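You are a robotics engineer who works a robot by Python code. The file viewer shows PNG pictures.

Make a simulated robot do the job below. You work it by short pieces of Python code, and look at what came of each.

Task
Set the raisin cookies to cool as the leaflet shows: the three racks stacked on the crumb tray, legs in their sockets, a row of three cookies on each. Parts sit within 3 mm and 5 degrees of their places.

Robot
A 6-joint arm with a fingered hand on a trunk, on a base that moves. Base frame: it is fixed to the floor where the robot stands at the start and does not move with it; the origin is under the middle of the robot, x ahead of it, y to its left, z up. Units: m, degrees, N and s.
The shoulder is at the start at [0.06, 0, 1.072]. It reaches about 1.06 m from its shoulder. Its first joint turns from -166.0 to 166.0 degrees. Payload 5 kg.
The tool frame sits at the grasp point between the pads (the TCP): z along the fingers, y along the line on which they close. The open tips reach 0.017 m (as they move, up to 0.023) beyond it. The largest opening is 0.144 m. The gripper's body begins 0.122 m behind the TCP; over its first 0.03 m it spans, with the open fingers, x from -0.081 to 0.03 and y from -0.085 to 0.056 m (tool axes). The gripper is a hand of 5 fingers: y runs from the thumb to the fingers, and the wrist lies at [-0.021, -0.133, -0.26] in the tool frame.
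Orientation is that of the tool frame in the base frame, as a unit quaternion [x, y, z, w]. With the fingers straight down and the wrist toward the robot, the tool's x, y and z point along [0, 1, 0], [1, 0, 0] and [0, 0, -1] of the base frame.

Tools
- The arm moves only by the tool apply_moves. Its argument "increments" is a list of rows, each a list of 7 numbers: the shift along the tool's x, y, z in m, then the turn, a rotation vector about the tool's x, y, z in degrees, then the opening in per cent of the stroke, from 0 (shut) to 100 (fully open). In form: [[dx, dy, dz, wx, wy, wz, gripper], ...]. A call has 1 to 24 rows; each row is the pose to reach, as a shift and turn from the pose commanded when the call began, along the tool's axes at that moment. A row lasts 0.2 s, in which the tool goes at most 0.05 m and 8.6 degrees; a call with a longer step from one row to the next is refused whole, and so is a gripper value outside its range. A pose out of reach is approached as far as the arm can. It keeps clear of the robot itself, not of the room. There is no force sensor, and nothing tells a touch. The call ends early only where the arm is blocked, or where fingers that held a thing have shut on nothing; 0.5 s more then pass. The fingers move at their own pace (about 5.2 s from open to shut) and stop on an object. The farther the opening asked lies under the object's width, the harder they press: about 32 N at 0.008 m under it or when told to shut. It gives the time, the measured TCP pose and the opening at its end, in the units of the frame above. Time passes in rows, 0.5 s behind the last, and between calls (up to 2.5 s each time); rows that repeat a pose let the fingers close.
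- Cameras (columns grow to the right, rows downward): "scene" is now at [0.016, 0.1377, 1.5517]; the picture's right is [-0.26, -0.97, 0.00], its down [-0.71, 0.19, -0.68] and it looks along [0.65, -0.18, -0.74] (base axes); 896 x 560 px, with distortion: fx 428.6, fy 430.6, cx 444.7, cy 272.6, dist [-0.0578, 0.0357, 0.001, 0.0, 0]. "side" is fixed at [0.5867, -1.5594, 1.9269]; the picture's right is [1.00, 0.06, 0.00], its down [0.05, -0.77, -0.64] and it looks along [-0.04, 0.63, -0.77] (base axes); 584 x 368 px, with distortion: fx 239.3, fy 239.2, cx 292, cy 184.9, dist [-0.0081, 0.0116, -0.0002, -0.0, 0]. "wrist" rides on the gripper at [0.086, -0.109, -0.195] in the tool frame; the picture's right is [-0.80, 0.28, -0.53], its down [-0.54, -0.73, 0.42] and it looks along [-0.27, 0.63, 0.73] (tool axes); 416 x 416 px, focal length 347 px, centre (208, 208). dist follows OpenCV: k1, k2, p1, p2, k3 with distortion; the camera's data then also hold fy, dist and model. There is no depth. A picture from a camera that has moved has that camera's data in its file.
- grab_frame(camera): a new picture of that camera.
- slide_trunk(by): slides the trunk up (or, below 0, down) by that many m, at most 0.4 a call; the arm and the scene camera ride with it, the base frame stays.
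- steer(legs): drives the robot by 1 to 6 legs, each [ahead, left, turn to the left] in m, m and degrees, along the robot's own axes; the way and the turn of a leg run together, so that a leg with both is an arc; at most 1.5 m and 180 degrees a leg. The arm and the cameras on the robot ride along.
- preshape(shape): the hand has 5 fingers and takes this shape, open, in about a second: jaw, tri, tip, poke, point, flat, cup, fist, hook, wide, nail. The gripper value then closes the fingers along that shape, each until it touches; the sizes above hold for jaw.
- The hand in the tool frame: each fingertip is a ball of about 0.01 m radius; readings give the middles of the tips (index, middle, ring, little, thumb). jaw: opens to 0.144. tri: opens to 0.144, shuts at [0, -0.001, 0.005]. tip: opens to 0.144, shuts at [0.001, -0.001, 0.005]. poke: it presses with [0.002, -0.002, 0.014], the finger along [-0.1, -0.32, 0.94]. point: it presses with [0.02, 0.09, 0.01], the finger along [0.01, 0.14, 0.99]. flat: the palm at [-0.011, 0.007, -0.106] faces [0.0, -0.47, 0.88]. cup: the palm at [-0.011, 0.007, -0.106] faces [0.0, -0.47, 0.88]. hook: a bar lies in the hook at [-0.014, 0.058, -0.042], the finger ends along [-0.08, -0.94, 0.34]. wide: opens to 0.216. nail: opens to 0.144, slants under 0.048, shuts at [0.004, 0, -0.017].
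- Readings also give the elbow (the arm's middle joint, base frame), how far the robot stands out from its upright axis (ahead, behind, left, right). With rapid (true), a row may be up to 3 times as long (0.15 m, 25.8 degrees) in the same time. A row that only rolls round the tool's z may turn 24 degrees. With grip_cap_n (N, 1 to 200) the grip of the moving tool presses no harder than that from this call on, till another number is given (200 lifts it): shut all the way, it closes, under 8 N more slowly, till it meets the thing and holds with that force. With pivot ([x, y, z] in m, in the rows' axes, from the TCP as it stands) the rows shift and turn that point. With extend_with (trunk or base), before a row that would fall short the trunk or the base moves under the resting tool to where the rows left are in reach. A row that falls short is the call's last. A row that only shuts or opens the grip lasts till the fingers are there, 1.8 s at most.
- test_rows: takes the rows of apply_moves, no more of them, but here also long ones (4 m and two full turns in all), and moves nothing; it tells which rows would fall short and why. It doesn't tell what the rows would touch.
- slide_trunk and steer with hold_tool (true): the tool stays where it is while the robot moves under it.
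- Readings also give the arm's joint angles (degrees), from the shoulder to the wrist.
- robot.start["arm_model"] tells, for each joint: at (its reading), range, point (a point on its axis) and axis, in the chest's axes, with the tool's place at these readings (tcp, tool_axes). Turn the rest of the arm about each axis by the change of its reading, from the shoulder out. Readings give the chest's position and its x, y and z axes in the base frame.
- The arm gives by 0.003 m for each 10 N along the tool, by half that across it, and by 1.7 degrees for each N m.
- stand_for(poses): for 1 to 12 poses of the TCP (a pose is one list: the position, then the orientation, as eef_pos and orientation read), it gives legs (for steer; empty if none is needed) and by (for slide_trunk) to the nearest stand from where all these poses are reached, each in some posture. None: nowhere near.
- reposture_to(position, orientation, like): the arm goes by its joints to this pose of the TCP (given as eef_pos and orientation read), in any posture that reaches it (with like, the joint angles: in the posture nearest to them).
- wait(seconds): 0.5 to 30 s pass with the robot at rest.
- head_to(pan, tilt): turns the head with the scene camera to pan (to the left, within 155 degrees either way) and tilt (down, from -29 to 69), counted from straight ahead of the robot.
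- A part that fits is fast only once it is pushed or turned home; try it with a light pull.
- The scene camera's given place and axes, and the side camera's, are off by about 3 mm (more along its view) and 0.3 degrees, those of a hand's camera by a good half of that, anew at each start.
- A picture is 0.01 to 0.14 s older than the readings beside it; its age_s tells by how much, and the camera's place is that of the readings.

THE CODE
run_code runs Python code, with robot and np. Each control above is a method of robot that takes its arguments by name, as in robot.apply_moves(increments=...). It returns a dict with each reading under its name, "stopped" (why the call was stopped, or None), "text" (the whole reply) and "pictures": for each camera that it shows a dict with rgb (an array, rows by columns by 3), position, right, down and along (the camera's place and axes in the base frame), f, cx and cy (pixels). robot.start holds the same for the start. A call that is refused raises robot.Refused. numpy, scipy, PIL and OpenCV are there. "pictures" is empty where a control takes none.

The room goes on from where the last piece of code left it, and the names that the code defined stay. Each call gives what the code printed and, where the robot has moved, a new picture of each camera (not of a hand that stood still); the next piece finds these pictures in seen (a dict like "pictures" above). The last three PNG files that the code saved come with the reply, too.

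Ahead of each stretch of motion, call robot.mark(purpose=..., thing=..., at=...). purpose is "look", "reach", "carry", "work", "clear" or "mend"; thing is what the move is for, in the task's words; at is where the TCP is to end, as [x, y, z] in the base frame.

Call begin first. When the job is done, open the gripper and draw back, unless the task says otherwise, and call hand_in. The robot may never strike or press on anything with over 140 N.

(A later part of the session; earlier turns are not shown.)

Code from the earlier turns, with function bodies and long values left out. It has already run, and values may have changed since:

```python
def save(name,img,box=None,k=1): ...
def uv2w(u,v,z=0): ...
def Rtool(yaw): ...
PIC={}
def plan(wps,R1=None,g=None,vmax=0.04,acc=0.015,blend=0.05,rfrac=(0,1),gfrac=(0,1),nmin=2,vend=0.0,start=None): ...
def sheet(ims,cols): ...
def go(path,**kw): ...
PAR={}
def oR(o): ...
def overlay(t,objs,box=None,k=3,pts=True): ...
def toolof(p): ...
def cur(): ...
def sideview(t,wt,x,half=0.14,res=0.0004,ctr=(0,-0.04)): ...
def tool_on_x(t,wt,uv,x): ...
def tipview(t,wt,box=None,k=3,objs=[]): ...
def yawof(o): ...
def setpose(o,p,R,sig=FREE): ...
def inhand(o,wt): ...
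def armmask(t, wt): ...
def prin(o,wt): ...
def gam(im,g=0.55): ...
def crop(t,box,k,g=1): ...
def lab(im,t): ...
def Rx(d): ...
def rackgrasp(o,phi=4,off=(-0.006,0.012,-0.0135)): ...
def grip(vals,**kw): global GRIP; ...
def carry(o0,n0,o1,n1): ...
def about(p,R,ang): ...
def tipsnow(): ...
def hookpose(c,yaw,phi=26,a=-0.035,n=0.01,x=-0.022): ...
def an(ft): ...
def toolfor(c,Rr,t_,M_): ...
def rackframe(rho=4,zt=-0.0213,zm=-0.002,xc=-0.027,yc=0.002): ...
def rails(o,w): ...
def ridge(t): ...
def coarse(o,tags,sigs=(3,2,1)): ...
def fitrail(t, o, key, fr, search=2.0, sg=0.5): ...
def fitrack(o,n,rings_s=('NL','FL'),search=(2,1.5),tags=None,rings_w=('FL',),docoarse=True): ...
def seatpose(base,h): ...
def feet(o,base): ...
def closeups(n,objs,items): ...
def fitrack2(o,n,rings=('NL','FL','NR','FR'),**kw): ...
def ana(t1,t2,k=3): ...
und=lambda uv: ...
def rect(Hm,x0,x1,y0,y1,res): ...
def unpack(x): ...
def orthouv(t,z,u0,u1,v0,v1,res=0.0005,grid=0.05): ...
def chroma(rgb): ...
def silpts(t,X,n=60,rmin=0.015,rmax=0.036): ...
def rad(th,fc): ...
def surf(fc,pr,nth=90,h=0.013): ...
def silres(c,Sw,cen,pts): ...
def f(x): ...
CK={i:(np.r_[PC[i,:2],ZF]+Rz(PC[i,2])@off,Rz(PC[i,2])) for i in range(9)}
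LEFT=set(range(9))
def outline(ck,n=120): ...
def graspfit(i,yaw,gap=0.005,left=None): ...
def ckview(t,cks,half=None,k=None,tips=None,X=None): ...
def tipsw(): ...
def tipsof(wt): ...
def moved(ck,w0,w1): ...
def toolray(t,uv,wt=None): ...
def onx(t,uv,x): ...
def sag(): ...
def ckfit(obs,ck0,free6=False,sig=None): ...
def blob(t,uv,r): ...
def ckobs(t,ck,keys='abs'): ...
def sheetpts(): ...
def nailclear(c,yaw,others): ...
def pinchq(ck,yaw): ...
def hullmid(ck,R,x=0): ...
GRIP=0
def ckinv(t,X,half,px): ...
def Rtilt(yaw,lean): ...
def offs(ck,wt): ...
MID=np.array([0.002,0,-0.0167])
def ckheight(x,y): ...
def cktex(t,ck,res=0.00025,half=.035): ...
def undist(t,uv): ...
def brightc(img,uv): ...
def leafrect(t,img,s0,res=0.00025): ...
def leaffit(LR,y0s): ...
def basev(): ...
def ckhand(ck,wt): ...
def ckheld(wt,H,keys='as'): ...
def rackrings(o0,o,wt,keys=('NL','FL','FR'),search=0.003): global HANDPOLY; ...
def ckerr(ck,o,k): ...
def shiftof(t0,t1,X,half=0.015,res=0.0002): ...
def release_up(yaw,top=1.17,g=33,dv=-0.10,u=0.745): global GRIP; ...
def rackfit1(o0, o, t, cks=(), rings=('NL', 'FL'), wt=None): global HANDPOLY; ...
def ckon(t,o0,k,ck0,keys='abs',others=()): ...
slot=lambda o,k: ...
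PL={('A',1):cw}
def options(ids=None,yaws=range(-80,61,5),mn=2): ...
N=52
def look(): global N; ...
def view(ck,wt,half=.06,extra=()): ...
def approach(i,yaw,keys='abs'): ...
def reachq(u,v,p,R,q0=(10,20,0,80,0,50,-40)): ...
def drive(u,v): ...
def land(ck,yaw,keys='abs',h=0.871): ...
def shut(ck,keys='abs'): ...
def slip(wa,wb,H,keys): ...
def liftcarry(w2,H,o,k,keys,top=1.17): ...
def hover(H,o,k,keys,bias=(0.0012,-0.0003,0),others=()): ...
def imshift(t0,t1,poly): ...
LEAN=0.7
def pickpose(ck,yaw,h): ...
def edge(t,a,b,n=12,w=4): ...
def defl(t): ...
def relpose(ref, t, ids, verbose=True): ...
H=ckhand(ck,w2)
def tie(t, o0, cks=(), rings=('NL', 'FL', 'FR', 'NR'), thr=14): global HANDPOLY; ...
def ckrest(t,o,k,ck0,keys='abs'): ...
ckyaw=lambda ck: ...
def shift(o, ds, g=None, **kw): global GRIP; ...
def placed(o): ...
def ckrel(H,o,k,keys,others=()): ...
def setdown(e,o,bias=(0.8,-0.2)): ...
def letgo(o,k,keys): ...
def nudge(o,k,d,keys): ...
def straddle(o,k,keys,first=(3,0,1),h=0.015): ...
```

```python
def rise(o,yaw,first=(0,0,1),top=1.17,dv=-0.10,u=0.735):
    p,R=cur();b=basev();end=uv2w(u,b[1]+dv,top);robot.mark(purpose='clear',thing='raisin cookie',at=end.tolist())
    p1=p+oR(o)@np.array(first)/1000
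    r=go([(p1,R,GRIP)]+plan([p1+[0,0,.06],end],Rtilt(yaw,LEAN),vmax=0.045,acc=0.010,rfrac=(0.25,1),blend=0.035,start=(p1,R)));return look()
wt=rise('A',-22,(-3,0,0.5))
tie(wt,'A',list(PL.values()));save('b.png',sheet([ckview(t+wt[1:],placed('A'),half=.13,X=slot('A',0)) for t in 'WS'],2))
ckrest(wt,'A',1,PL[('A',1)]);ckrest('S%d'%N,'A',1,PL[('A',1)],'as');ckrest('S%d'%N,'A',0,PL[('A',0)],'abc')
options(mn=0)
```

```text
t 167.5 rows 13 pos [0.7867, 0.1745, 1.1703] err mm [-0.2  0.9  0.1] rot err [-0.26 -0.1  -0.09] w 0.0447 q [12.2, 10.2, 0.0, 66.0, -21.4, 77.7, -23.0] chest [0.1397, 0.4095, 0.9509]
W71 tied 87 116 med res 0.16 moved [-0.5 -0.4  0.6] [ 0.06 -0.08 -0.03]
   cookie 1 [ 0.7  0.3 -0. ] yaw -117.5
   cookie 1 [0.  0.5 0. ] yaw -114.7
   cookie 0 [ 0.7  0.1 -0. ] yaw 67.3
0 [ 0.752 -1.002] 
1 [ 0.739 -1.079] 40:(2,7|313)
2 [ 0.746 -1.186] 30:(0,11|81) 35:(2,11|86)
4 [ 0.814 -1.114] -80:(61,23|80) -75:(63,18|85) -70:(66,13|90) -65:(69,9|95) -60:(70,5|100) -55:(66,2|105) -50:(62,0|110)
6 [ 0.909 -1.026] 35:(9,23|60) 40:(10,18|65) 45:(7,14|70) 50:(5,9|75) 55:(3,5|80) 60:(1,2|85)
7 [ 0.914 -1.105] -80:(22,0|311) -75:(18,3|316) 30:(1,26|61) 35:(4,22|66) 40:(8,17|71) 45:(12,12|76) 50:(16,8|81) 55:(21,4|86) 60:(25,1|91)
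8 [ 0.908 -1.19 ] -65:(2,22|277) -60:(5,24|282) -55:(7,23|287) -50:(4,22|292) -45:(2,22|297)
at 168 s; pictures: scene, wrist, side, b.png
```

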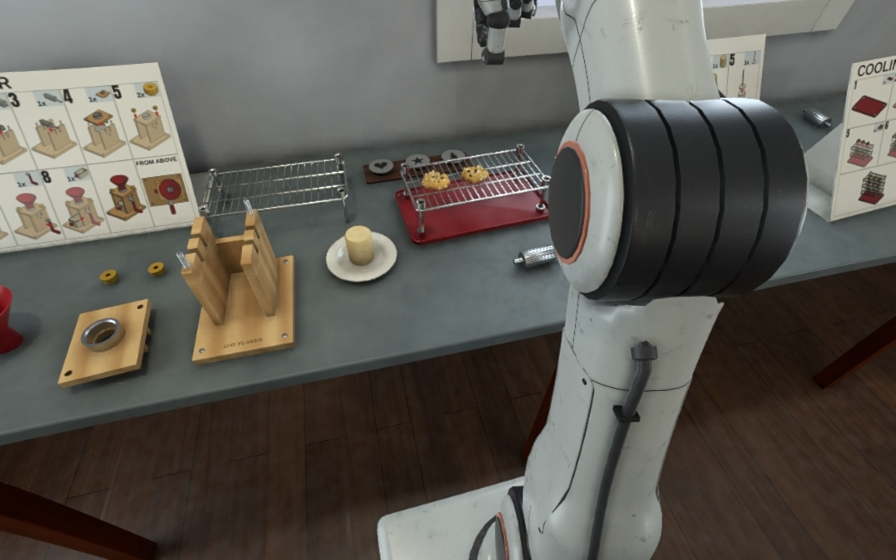

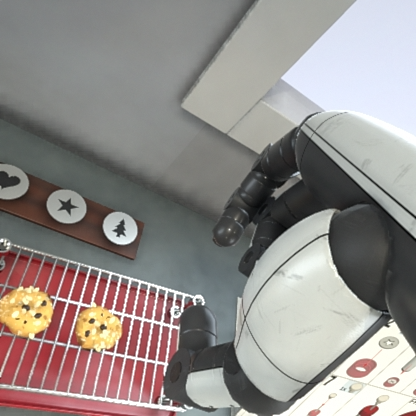

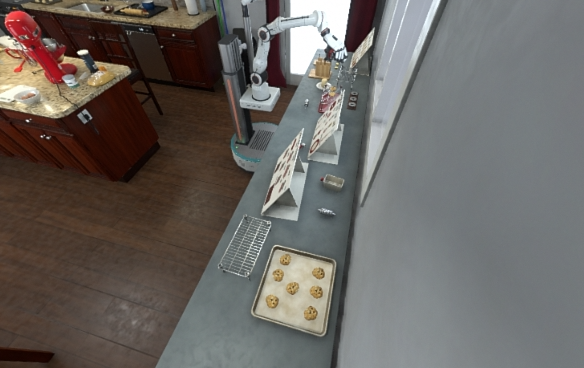

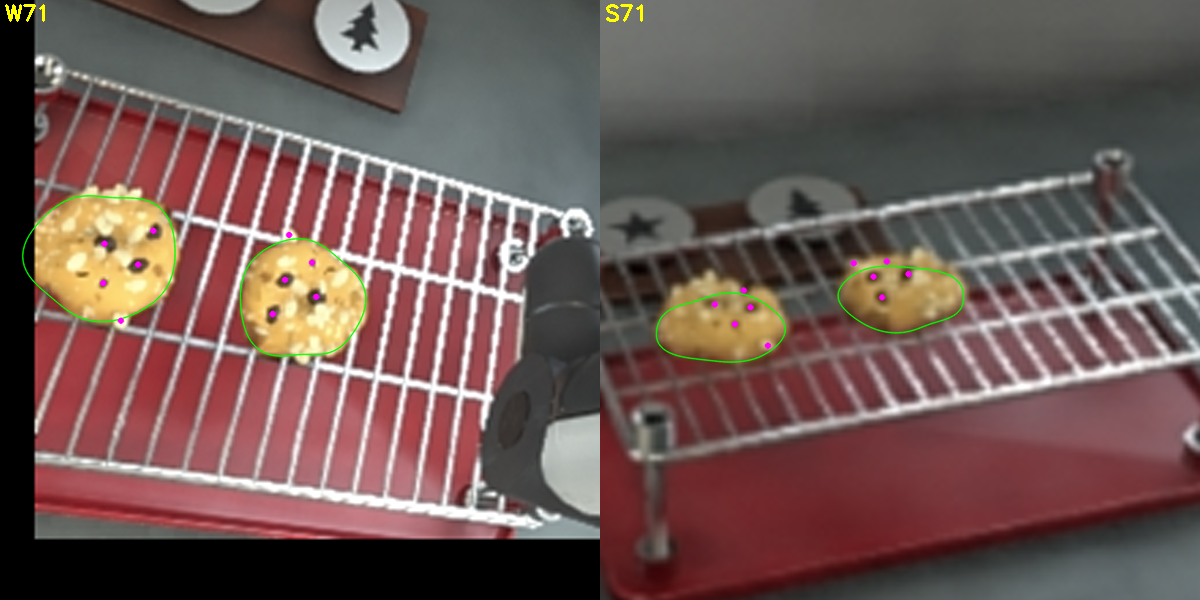

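```python
I,YAW,KEYS=8,-55,'abc'
print(reachq(.065,-0.98,*pickpose(CK[I],YAW,.87)))
robot.mark(purpose='reach',thing='raisin cookie',at=pickpose(CK[I],YAW,.875)[0].tolist())
drive(0.065,-1.0);print(basev())
ck=approach(I,YAW,KEYS)
```

```text
(array([ 11.,  44.,   0.,  61., -41.,  53.,  33.]), np.float64(0.0))
{'stopped': None, 't': 174.6, 'eef_pos': [0.4972, -1.2579, 1.1697], 'orientation': [0.834, 0.551, 0.004, 0.007], 'grip_width': 0.0447, 'joint angles': [12.2, 10.2, 0.0, 66.0, -21.4, 77.7, -23.0], 'robot x, y, heading': [-0.1424, -1.0079, -12.2], 'chest position': [-0.144, -1.011, 0.952]}
[ 0.0622 -1.0193]
t 177.7 rows 13 pos [0.647, -1.3491, 0.8737] err mm [-0.1  0.5  0.1] rot err [-0.   -0.19  0.18] w 0.0447 q [7.8, 42.3, 0.0, 60.8, -43.0, 56.0, 34.0] chest [-0.1434, -1.01, 0.9526]
W72 [-0.5  2.1 -0. ] {'idx': np.float64(9.5), 'th': np.float64(11.2), 'lat': np.float64(0.4), 'h': array([26.5, 25.9])}
at 178 s; pictures: scene, wrist, side, a.png
```

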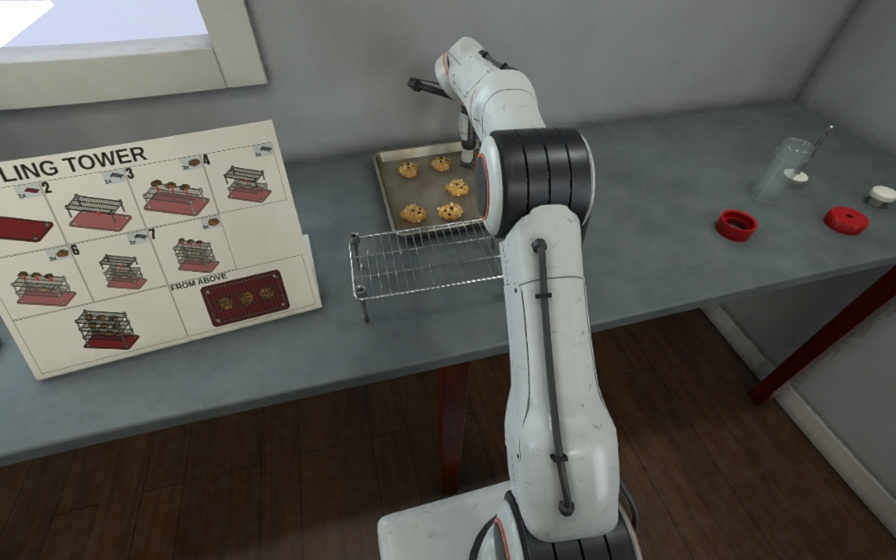

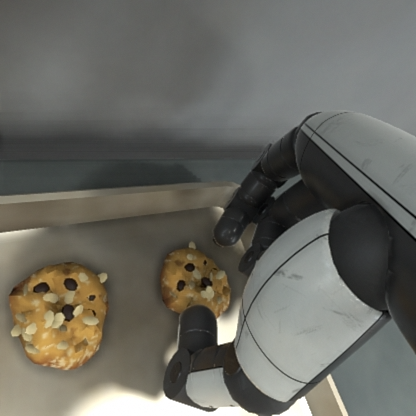

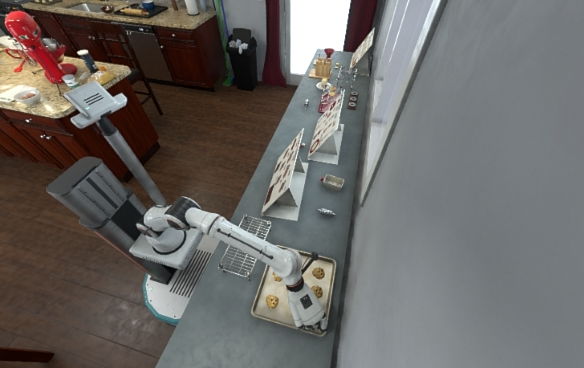

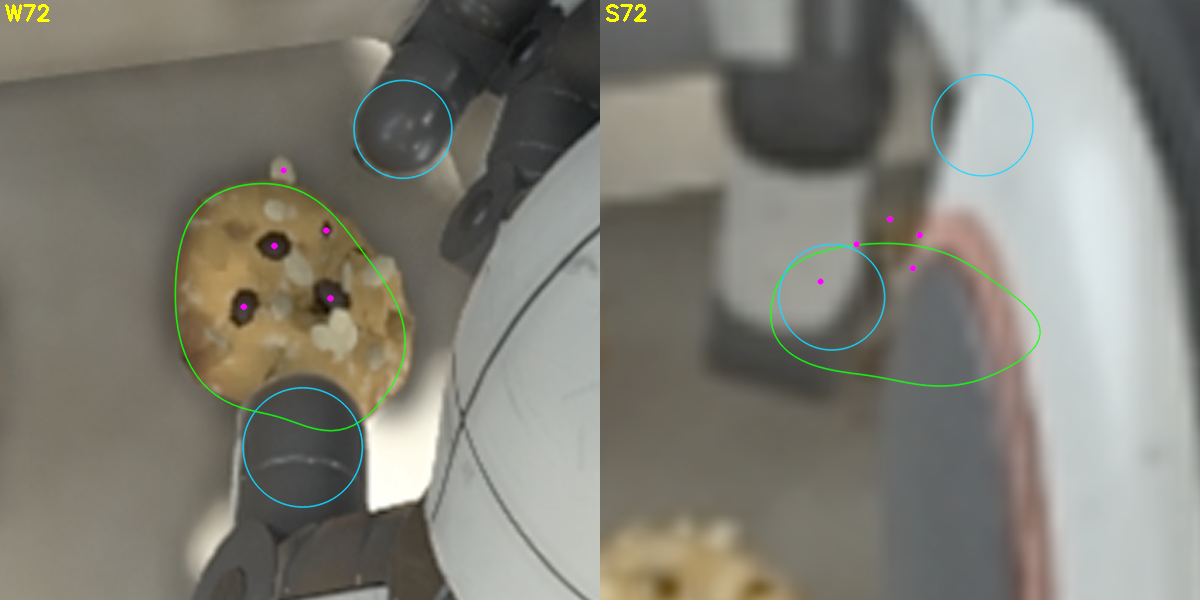

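```python
def shut(ck,keys='abs',cap=7.9):
    r=grip([0],grip_cap_n=cap);wt=look();ck2=ck
    for _ in range(2): ck2=ckfit(ckobs(wt,ck2,keys),ck2)
    print(wt,offs(ck2,wt),((ck2[0]-ck[0])*1000).round(1),np.ptp(tipsnow()[[0,4],1]).round(4));return ck2,wt
def relbias(ck,o): return float(np.sign((oR(o).T@ck[1])[0,1]))*1.2
def hover(H,o,k,keys):
    wt='W%d'%N;ck=ckheld(wt,H,keys);R=Rtilt(-8.4,LEAN);tg=slot(o,k)+oR(o)@[relbias(ck,o)/1000,0,0]-R@ckhand(ck,wt)[0]
    r=go(plan([tg+[0,0,.05],tg+[0,0,.010]],R,vmax=0.04,acc=0.012));return ckrel(H,o,k,keys)
def pickcarry(ck,o,k,top=1.17):
    global H
    ck,ok,w1=land(ck,YAW,KEYS,h=0.8697);ims=view(ck,w1);save('c.png',sheet(ims,2))
    if not ok: print('CHECK landing');globals()['ck']=ck;return
    ck,w2=shut(ck,KEYS);H=ckhand(ck,w2);save('c.png',sheet(ims+view(ck,w2),4));globals()['ck']=ck
    if liftcarry(w2,H,o,k,KEYS,top): LEFT.discard(I);return hover(H,o,k,KEYS)
e=pickcarry(ck,'A',-1)
```

```text
t 179.4 rows 6 pos [0.6479, -1.3463, 0.8572] err mm [-1.3 -1.3  3.9] rot err [-0.01 -0.31 -0.39] w 0.0455 q [7.6, 42.6, 0.0, 62.5, -43.8, 54.2, 36.7] chest [-0.1439, -1.0098, 0.9527]
W73 {'idx': np.float64(6.6), 'th': np.float64(13.0), 'lat': np.float64(0.7), 'h': array([11.2, 11.3])} sag [1.7 0.2 4.4] [-0.4 -1.3 -0. ]
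t 180.7 None w 0.0416 [[0.003, 0.0307, -0.0173], [-0.0119, -0.0054, -0.0767], [-0.0347, -0.0091, -0.0882], [-0.0517, -0.0102, -0.0953], [0.0032, -0.0302, -0.0194]]
W74 {'idx': np.float64(5.2), 'th': np.float64(7.2), 'lat': np.float64(-0.2), 'h': array([11.8, 12.9])} [ 2.1  0.8 -0. ] 0.061
182.0 None 0.0395
slip px [[-0.7, 0.1], [-0.1, -0.4], [-0.7, -0.2]]
t 185.0 rows 13 pos [0.5057, -1.2449, 1.1704] err mm [ 1.7 -0.1  0.9] rot err [0.09 0.33 0.21] w 0.0394 q [14.5, 13.6, 0.0, 61.2, -12.1, 82.4, -42.3] chest [-0.1439, -1.0098, 0.9526]
slip px [[-0.5, -0.0], [-2.0, -0.0], [0.1, -0.0]]
{'stopped': None, 't': 191.7, 'eef_pos': [0.7841, 0.1096, 1.1711], 'orientation': [0.753, 0.658, 0.001, 0.002], 'grip_width': 0.0389, 'joint angles': [14.4, 13.7, 0.0, 61.1, -12.3, 82.5, -42.3], 'robot x, y, heading': [0.1275, 0.3395, -11.3], 'chest position': [0.1319, 0.3391, 0.9507]}
[0.061  0.3587]
slip px [[-0.7, 0.4], [-0.7, 0.8], [-0.7, 0.1]]
t 194.0 rows 10 pos [0.7829, 0.0959, 0.9428] err mm [-1.1  0.9 -0.6] rot err [ 0.02  0.12 -0.25] w 0.0389 q [15.7, 11.4, 0.0, 96.5, 7.2, 43.3, -40.8] chest [0.1325, 0.3381, 0.952]
W78 tied 45 67 med res 0.2 moved [0.3 0.2 1. ] [-0.19  0.09  0.09]
W78 cookie off [-1.9  0.9 10.5]
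at 194 s; pictures: scene, wrist, side, a.png
```

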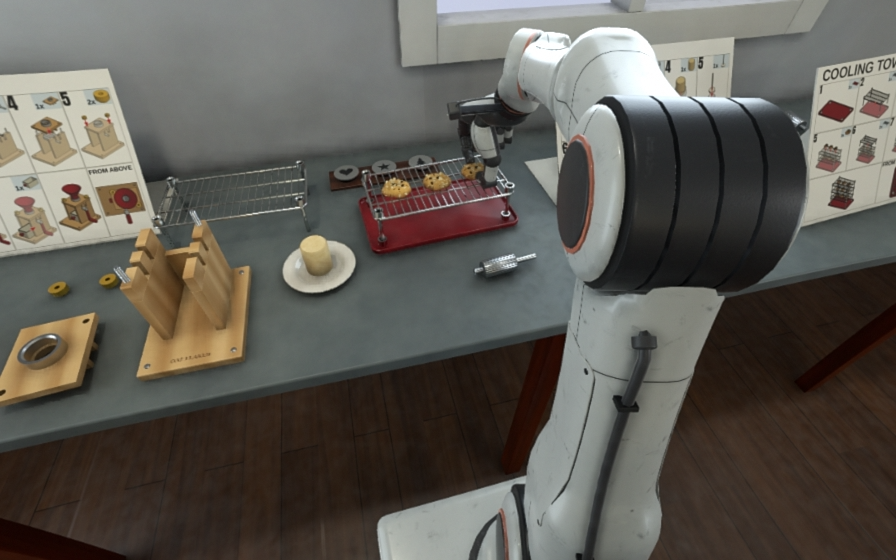

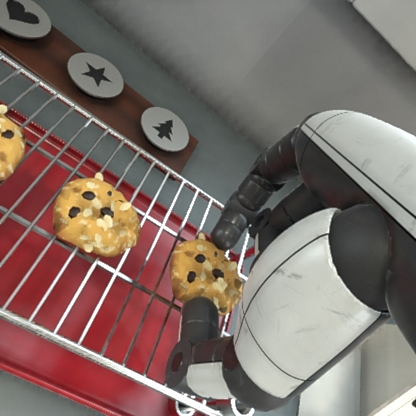

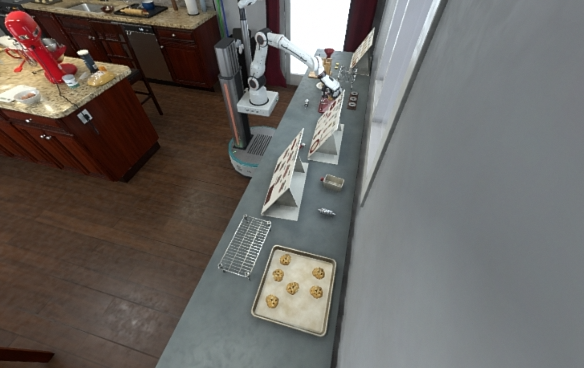

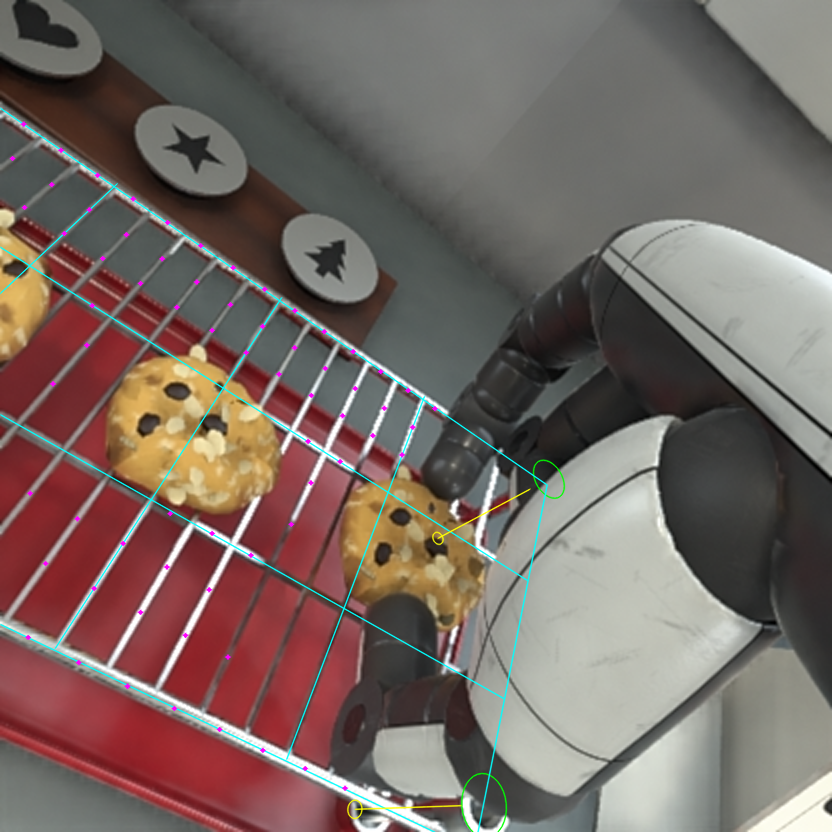

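```python
def place(e,o,k):
    b=(relbias(CKH,o),0);setdown(e,o,(b[0]-0.4,0));e=ckrel(H,o,k,KEYS)
    if np.hypot(e[0]-b[0],e[1])>1.1 or e[2]>1.5:
        shift(o,[(b[0]-e[0],-e[1],min(0,-e[2]+0.3))]);e=ckrel(H,o,k,KEYS)
    if np.hypot(e[0]-b[0],e[1])>1.3 or e[2]>1.8: print('CHECK');return e
    return letgo(o,k,KEYS)
e=place(e,'A',-1)
```

```text
t 195.0 None 0.039
W79 tied 45 67 med res 0.28 moved [-0.7 -1.2  0.1] [-0.19  0.12 -0.02]
W79 cookie off [-2.5 -0.9  0.9]
t 195.5 None 0.0392
W80 tied 45 66 med res 0.32 moved [-1.7  1.4  0.5] [-0.09  0.13 -0.04]
W80 cookie off [-1.7 -0.6  0.3]
t 196.9 None w 0.0453 [[0.0021, 0.034, -0.0162], [-0.0122, -0.0027, -0.0843], [-0.0351, -0.0058, -0.0925], [-0.0536, -0.0083, -0.1003], [0.0034, -0.0347, -0.018]]
W81 tied 44 66 med res 0.27 moved [-0.9  0.5  0.8] [-0.16  0.15  0.1 ]
   cookie -1 [-0.7 -0.1 -0. ] yaw 65.8
{'idx': np.float64(8.6), 'th': np.float64(11.6), 'lat': np.float64(0.4), 'h': array([11.2, 12.2])}
at 197 s; pictures: scene, wrist, side, a.png, b.png
```

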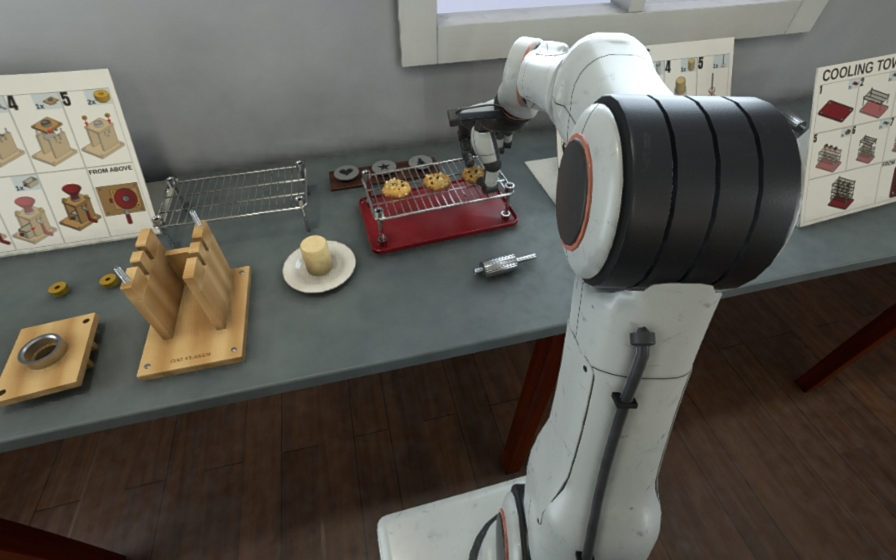

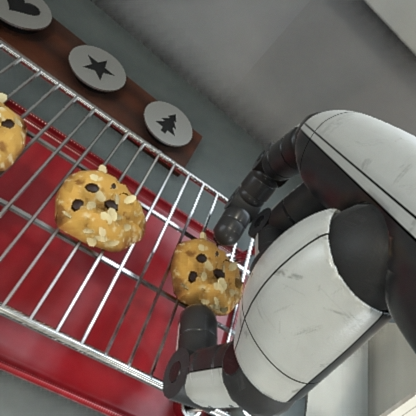

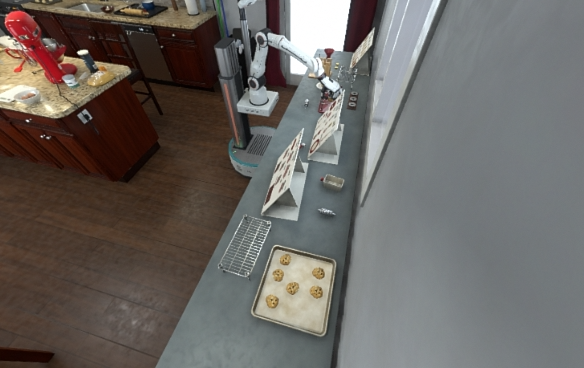

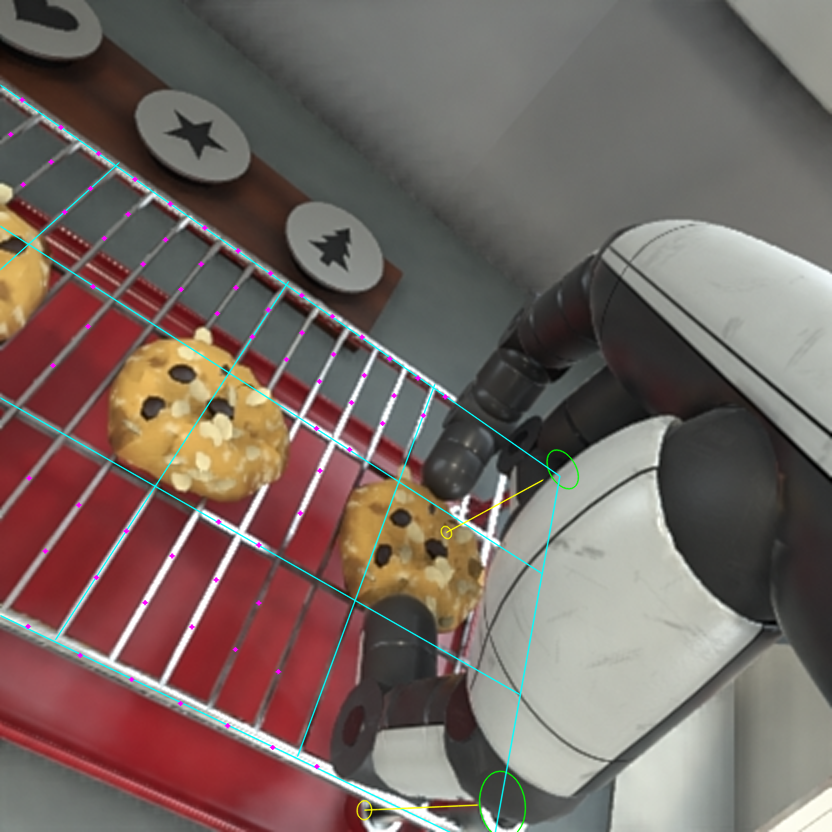

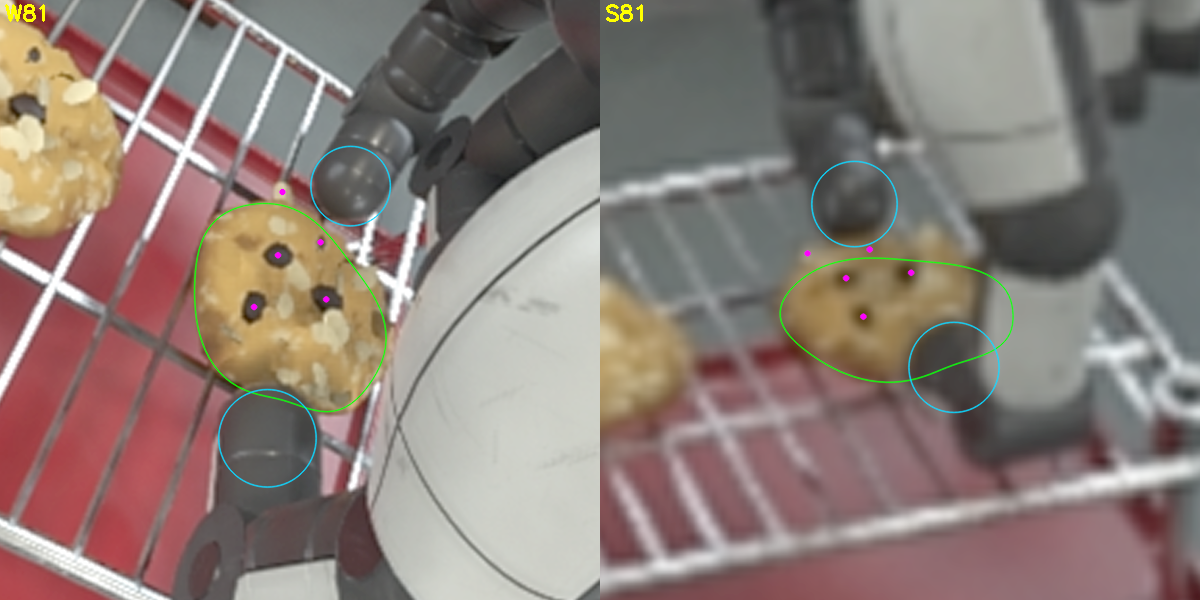

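```python
for n in range(2,28):
    w='W%d'%n
    if w in PIC:
        s_=PIC[w]['st'];ft=np.array(s_['fingertips'])*1000
        print(n,'t',s_['t'],'z',s_['eef_pos'][2],'w',s_['grip_width'],'tips',ft[[0,1,2,4]].round(0).astype(int).tolist())
        if 'o_A%d'%n in PAR: rails('A%d'%n,w)
save('a.png',sheet([lab(crop('W%d'%n,(100,100,416,416),2,.6),str(n)) for n in(17,18,19,20,22,25)],3))
save('b.png',sheet([gam(ckview('S%d'%n,[],half=.13,X=toolof(PIC['W%d'%n])[0]),.6) for n in(17,18,19,20,22,25)],3))
```

```text
2 t 3.8 z 1.0432 w 0.1442 tips [[9, 81, 5], [-16, 83, 6], [-39, 83, 0], [0, -83, 3]]
3 t 7.8 z 1.0354 w 0.2158 tips [[9, 117, -25], [-16, 118, -24], [-39, 119, -29], [0, -121, -24]]
4 t 10.3 z 0.9848 w 0.1745 tips [[8, 96, -4], [-16, 94, -2], [-39, 98, -9], [0, -97, -6]]
5 t 13.3 z 0.9252 w 0.1359 tips [[9, 82, 4], [-16, 78, 6], [-39, 79, 0], [0, -84, 2]]
A5 thumb [-71.4  -2. ] index [68.6 -3.4] middle [68.6 -3.2] ring [68.6 -3.1] feet z [0.8614, 0.8614, 0.8615, 0.8614]
6 t 15.2 z 0.9865 w 0.1302 tips [[8, 75, 7], [-15, 75, 5], [-40, 76, 1], [0, -77, 4]]
A6 thumb [-94.7  58.3] index [45.1 58.1] middle [45.7 58.3] ring [46.2 58.5] feet z [0.8617, 0.8617, 0.8617, 0.8617]
7 t 18.5 z 0.9125 w 0.1858 tips [[8, 103, -10], [-16, 103, -9], [-39, 104, -14], [-2, -104, -10]]
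8 t 20.9 z 0.9147 w 0.1457 tips [[8, 85, 2], [-16, 81, 6], [-39, 80, -1], [0, -86, 1]]
A8 thumb [-71.7 -17.6] index [67.9 -7. ] middle [67.8 -7. ] ring [67.7 -7.1] feet z [0.8611, 0.8611, 0.8611, 0.8611]
9 t 22.4 z 0.9374 w 0.1325 tips [[8, 75, 7], [-16, 77, 5], [-39, 76, 0], [0, -74, 5]]
A9 thumb [-70.5 -17.8] index [69.  -7.5] middle [69.2 -7.5] ring [69.3 -7.5] feet z [0.8843, 0.8843, 0.8844, 0.8844]
10 t 23.5 z 0.9341 w 0.1366 tips [[9, 76, 6], [-16, 81, 5], [-39, 75, 1], [0, -79, 4]]
A10 thumb [-71.  -3.] index [68.3 11.8] middle [68.1 11.7] ring [67.9 11.6] feet z [0.8612, 0.8612, 0.8612, 0.8612]
11 t 26.4 z 0.9228 w 0.142 tips [[9, 82, 4], [-16, 81, 4], [-39, 81, 0], [0, -84, 1]]
A11 thumb [-68.6 -10.9] index [70.9  1.9] middle [70.6  1.8] ring [70.3  1.6] feet z [0.8619, 0.8621, 0.8626, 0.8624]
12 t 27.4 z 0.9264 w 0.1425 tips [[8, 82, 4], [-16, 81, 4], [-39, 81, 0], [1, -84, 3]]
A12 thumb [-68.1 -10.8] index [71.3  3.3] middle [71.   2.6] ring [70.6  2.1] feet z [0.8617, 0.8619, 0.8662, 0.8661]
13 t 28.5 z 0.9376 w 0.1423 tips [[8, 81, 5], [-16, 81, 4], [-39, 81, 0], [0, -83, 3]]
A13 thumb [-68.6  -8.2] index [70.7  7.4] middle [70.5  5. ] ring [70.2  2.8] feet z [0.8612, 0.8608, 0.8837, 0.884]
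14 t 29.0 z 0.9376 w 0.1423 tips [[8, 81, 5], [-16, 81, 4], [-39, 81, 0], [0, -83, 3]]
A14 thumb [-68.1  -7.1] index [71.3  7.4] middle [71.1  5. ] ring [70.9  2.7] feet z [0.8602, 0.8607, 0.884, 0.8834]
15 t 34.6 z 0.995 w 0.0399 tips [[12, 48, -22], [-15, 56, -11], [-42, 45, -21], [71, 70, -60]]
A15 thumb [-104.6   60.9] index [35.1 70.7] middle [34.9 70.7] ring [34.8 70.7] feet z [0.8617, 0.8617, 0.8617, 0.8617]
16 t 40.9 z 0.9962 w 0.0399 tips [[11, 47, -24], [-15, 51, -15], [-41, 44, -22], [69, 68, -59]]
17 t 44.1 z 0.9199 w 0.0197 tips [[11, 16, -47], [-15, 18, -41], [-39, 11, -48], [69, 68, -59]]
18 t 46.4 z 0.9198 w 0.0022 tips [[10, 4, -76], [-14, 5, -72], [-39, 0, -78], [55, 75, -62]]
19 t 51.5 z 0.9167 w 0.1675 tips [[8, 91, -2], [-15, 92, -1], [-39, 93, -6], [-1, -93, -4]]
20 t 53.0 z 0.9191 w 0.1377 tips [[9, 85, 3], [-15, 81, 6], [-38, 83, 1], [0, -81, 2]]
A20 thumb [-66.4 -18.8] index [72.6 -0.7] middle [72.4 -2.6] ring [72.1 -4.3] feet z [0.8624, 0.8633, 0.8626, 0.8617]
21 t 54.3 z 0.9262 w 0.1385 tips [[8, 84, 3], [-16, 81, 6], [-40, 83, 0], [0, -82, 2]]
A21 thumb [-66.6 -16.9] index [72.6 -0.3] middle [72.4 -2.5] ring [72.2 -4.4] feet z [0.866, 0.8693, 0.8721, 0.8689]
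22 t 55.7 z 0.9675 w 0.139 tips [[9, 82, 4], [-16, 81, 6], [-39, 81, 0], [-1, -82, 2]]
A22 thumb [-68.4  -7. ] index [71.6  3.1] middle [71.   0.3] ring [70.5 -2.3] feet z [0.8952, 0.9045, 0.9137, 0.9044]
23 t 56.5 z 0.967 w 0.1386 tips [[9, 82, 4], [-16, 81, 6], [-39, 80, 1], [-1, -82, 2]]
A23 thumb [-68.5  -6.3] index [71.5  3.2] middle [71.   0.5] ring [70.5 -1.9] feet z [0.8963, 0.906, 0.913, 0.9033]
24 t 60.0 z 0.9523 w 0.1386 tips [[9, 82, 4], [-16, 80, 6], [-39, 80, 1], [0, -82, 2]]
A24 thumb [-68.4  -5.6] index [71.7  3.4] middle [71.  1.] ring [70.3 -1.2] feet z [0.8874, 0.8871, 0.8865, 0.8867]
25 t 61.4 z 0.9372 w 0.1391 tips [[8, 81, 4], [-16, 80, 6], [-39, 80, 1], [-1, -82, 3]]
A25 thumb [-69.6  -1.5] index [70.7  3.1] middle [70.   0.7] ring [69.3 -1.5] feet z [0.8701, 0.8729, 0.8728, 0.87]
26 t 63.1 z 0.9324 w 0.1659 tips [[8, 93, -3], [-16, 94, -1], [-39, 93, -6], [0, -95, -4]]
A26 thumb [-68.9  -6.8] index [71.2  1.7] middle [70.5 -0.8] ring [69.9 -3. ] feet z [0.8695, 0.8698, 0.8699, 0.8695]
27 t 65.3 z 1.1892 w 0.1659 tips [[8, 93, -3], [-16, 94, -1], [-39, 93, -6], [0, -95, -4]]
at 197 s; pictures: a.png, b.png
```

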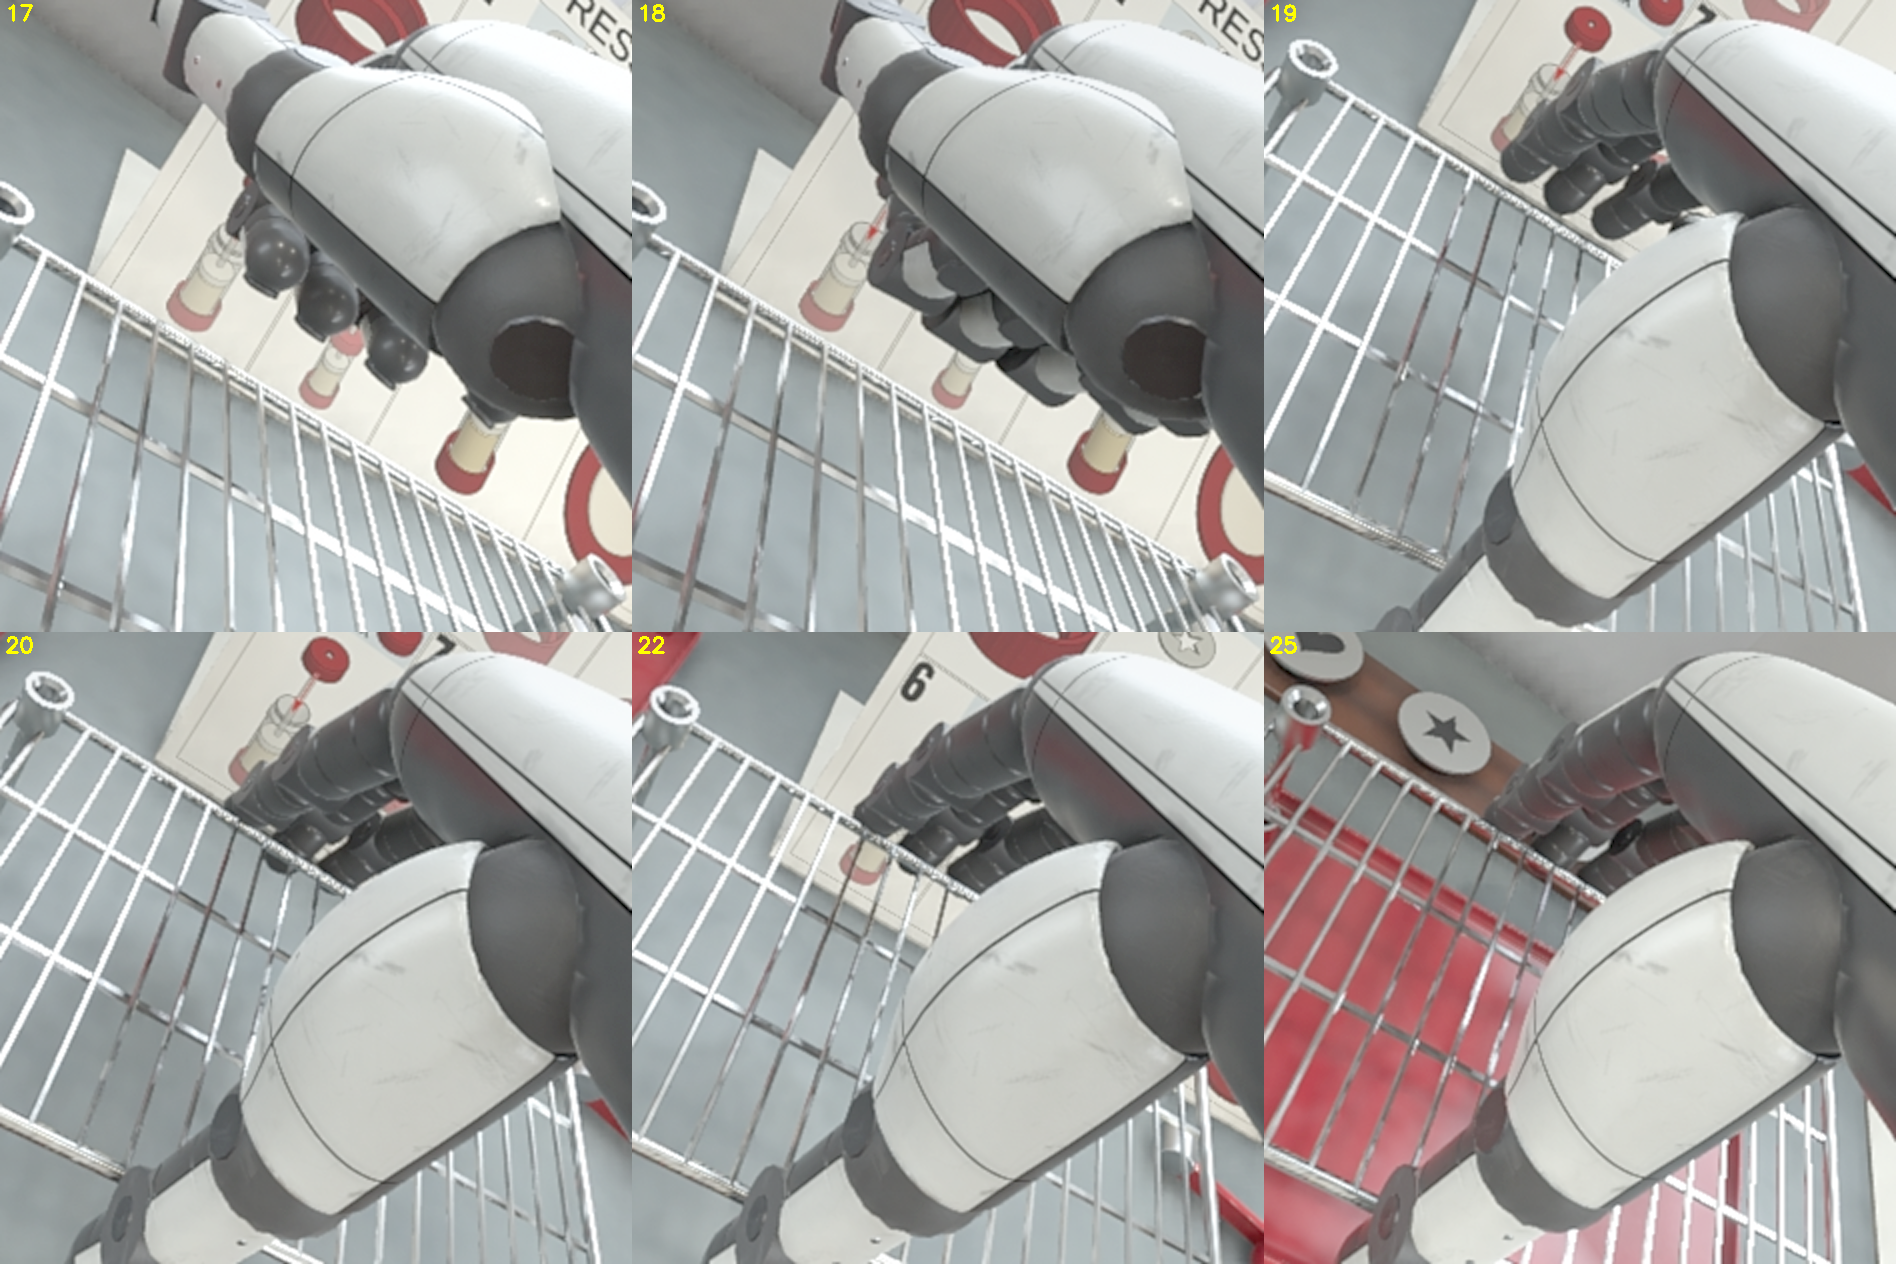

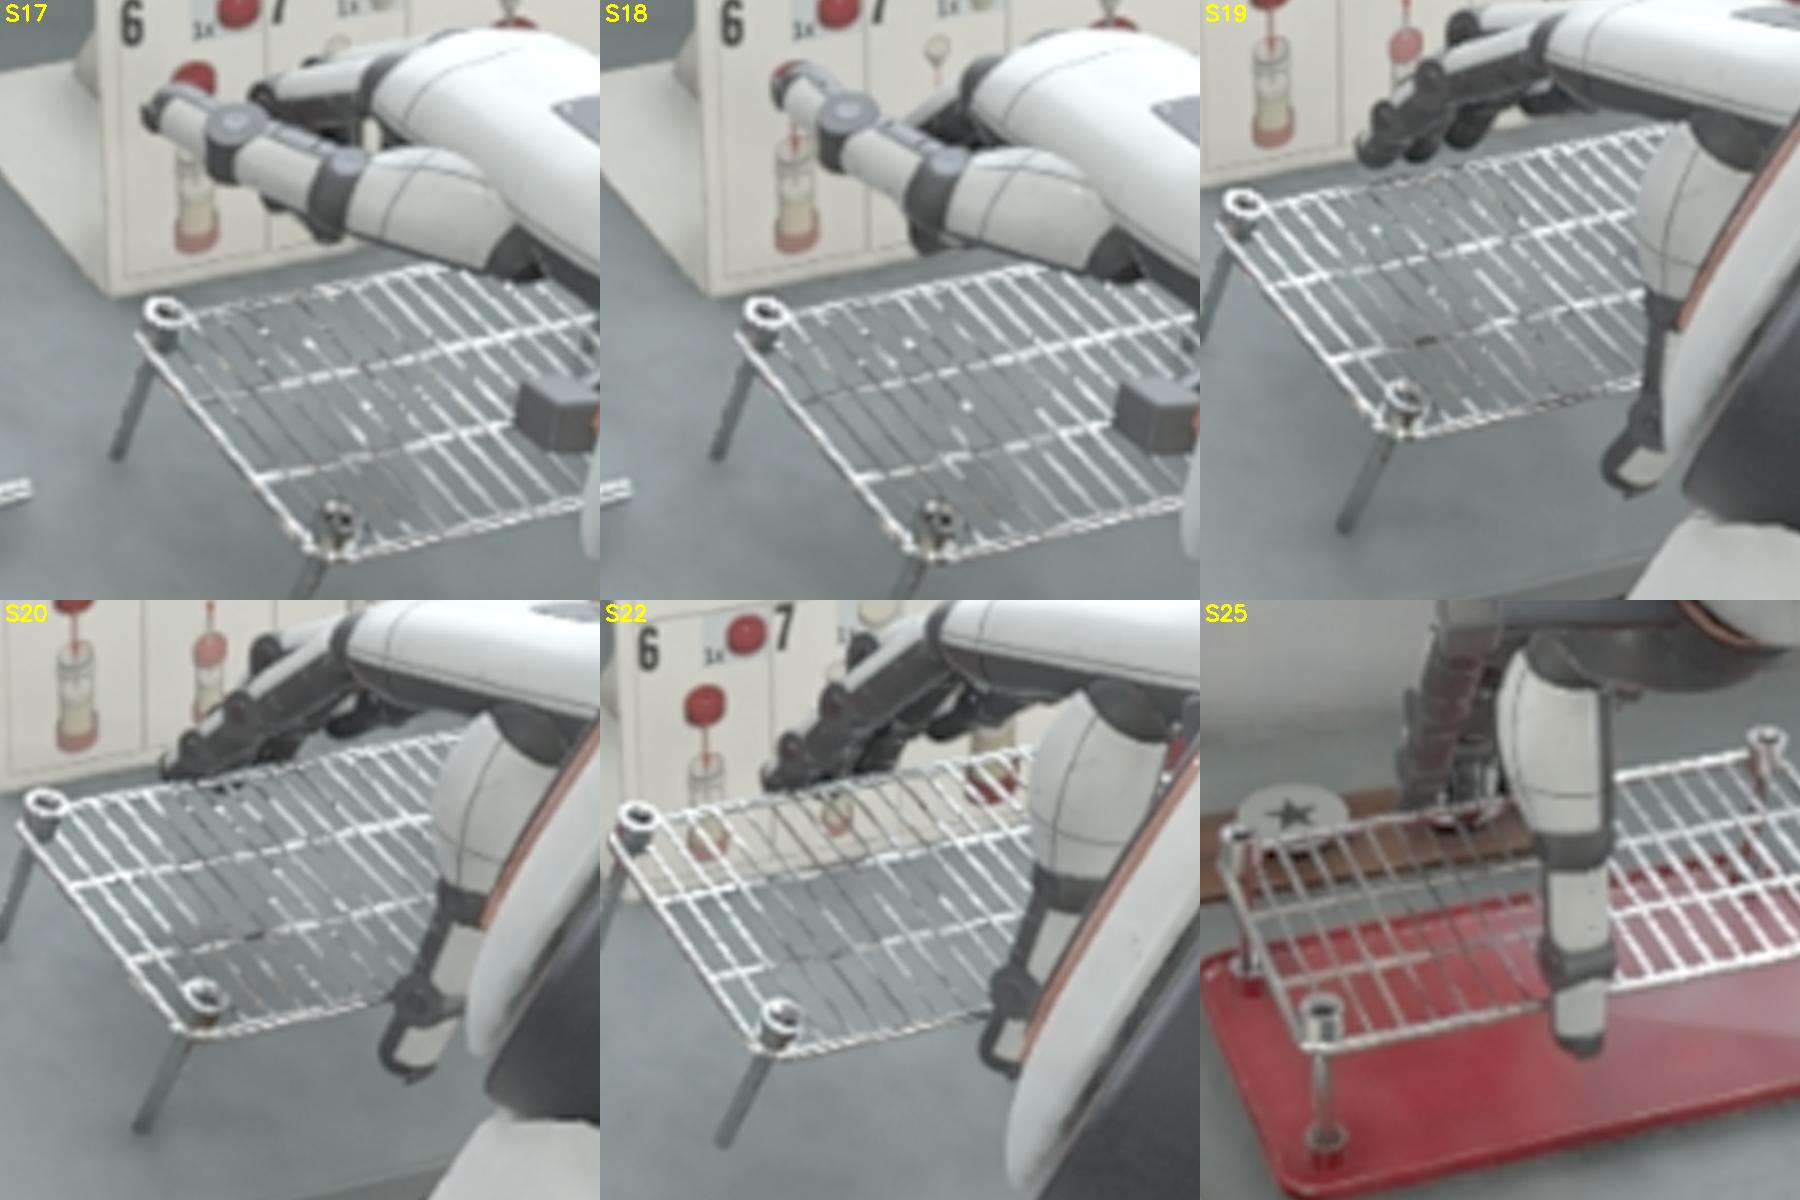

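```python
print(PAR['o_B'])
save('a.png',overlay('S52',['B'],(260,130,440,360),5,False));save('b.png',overlay('S81',['B'],(100,150,330,390),5,False));save('c.png',overlay('W52',['B'],(0,100,150,320),5,False))
```

```text
[ 0.954   0.5375  0.93    0.      0.     -0.2321]
at 197 s; pictures: a.png, b.png, c.png
```

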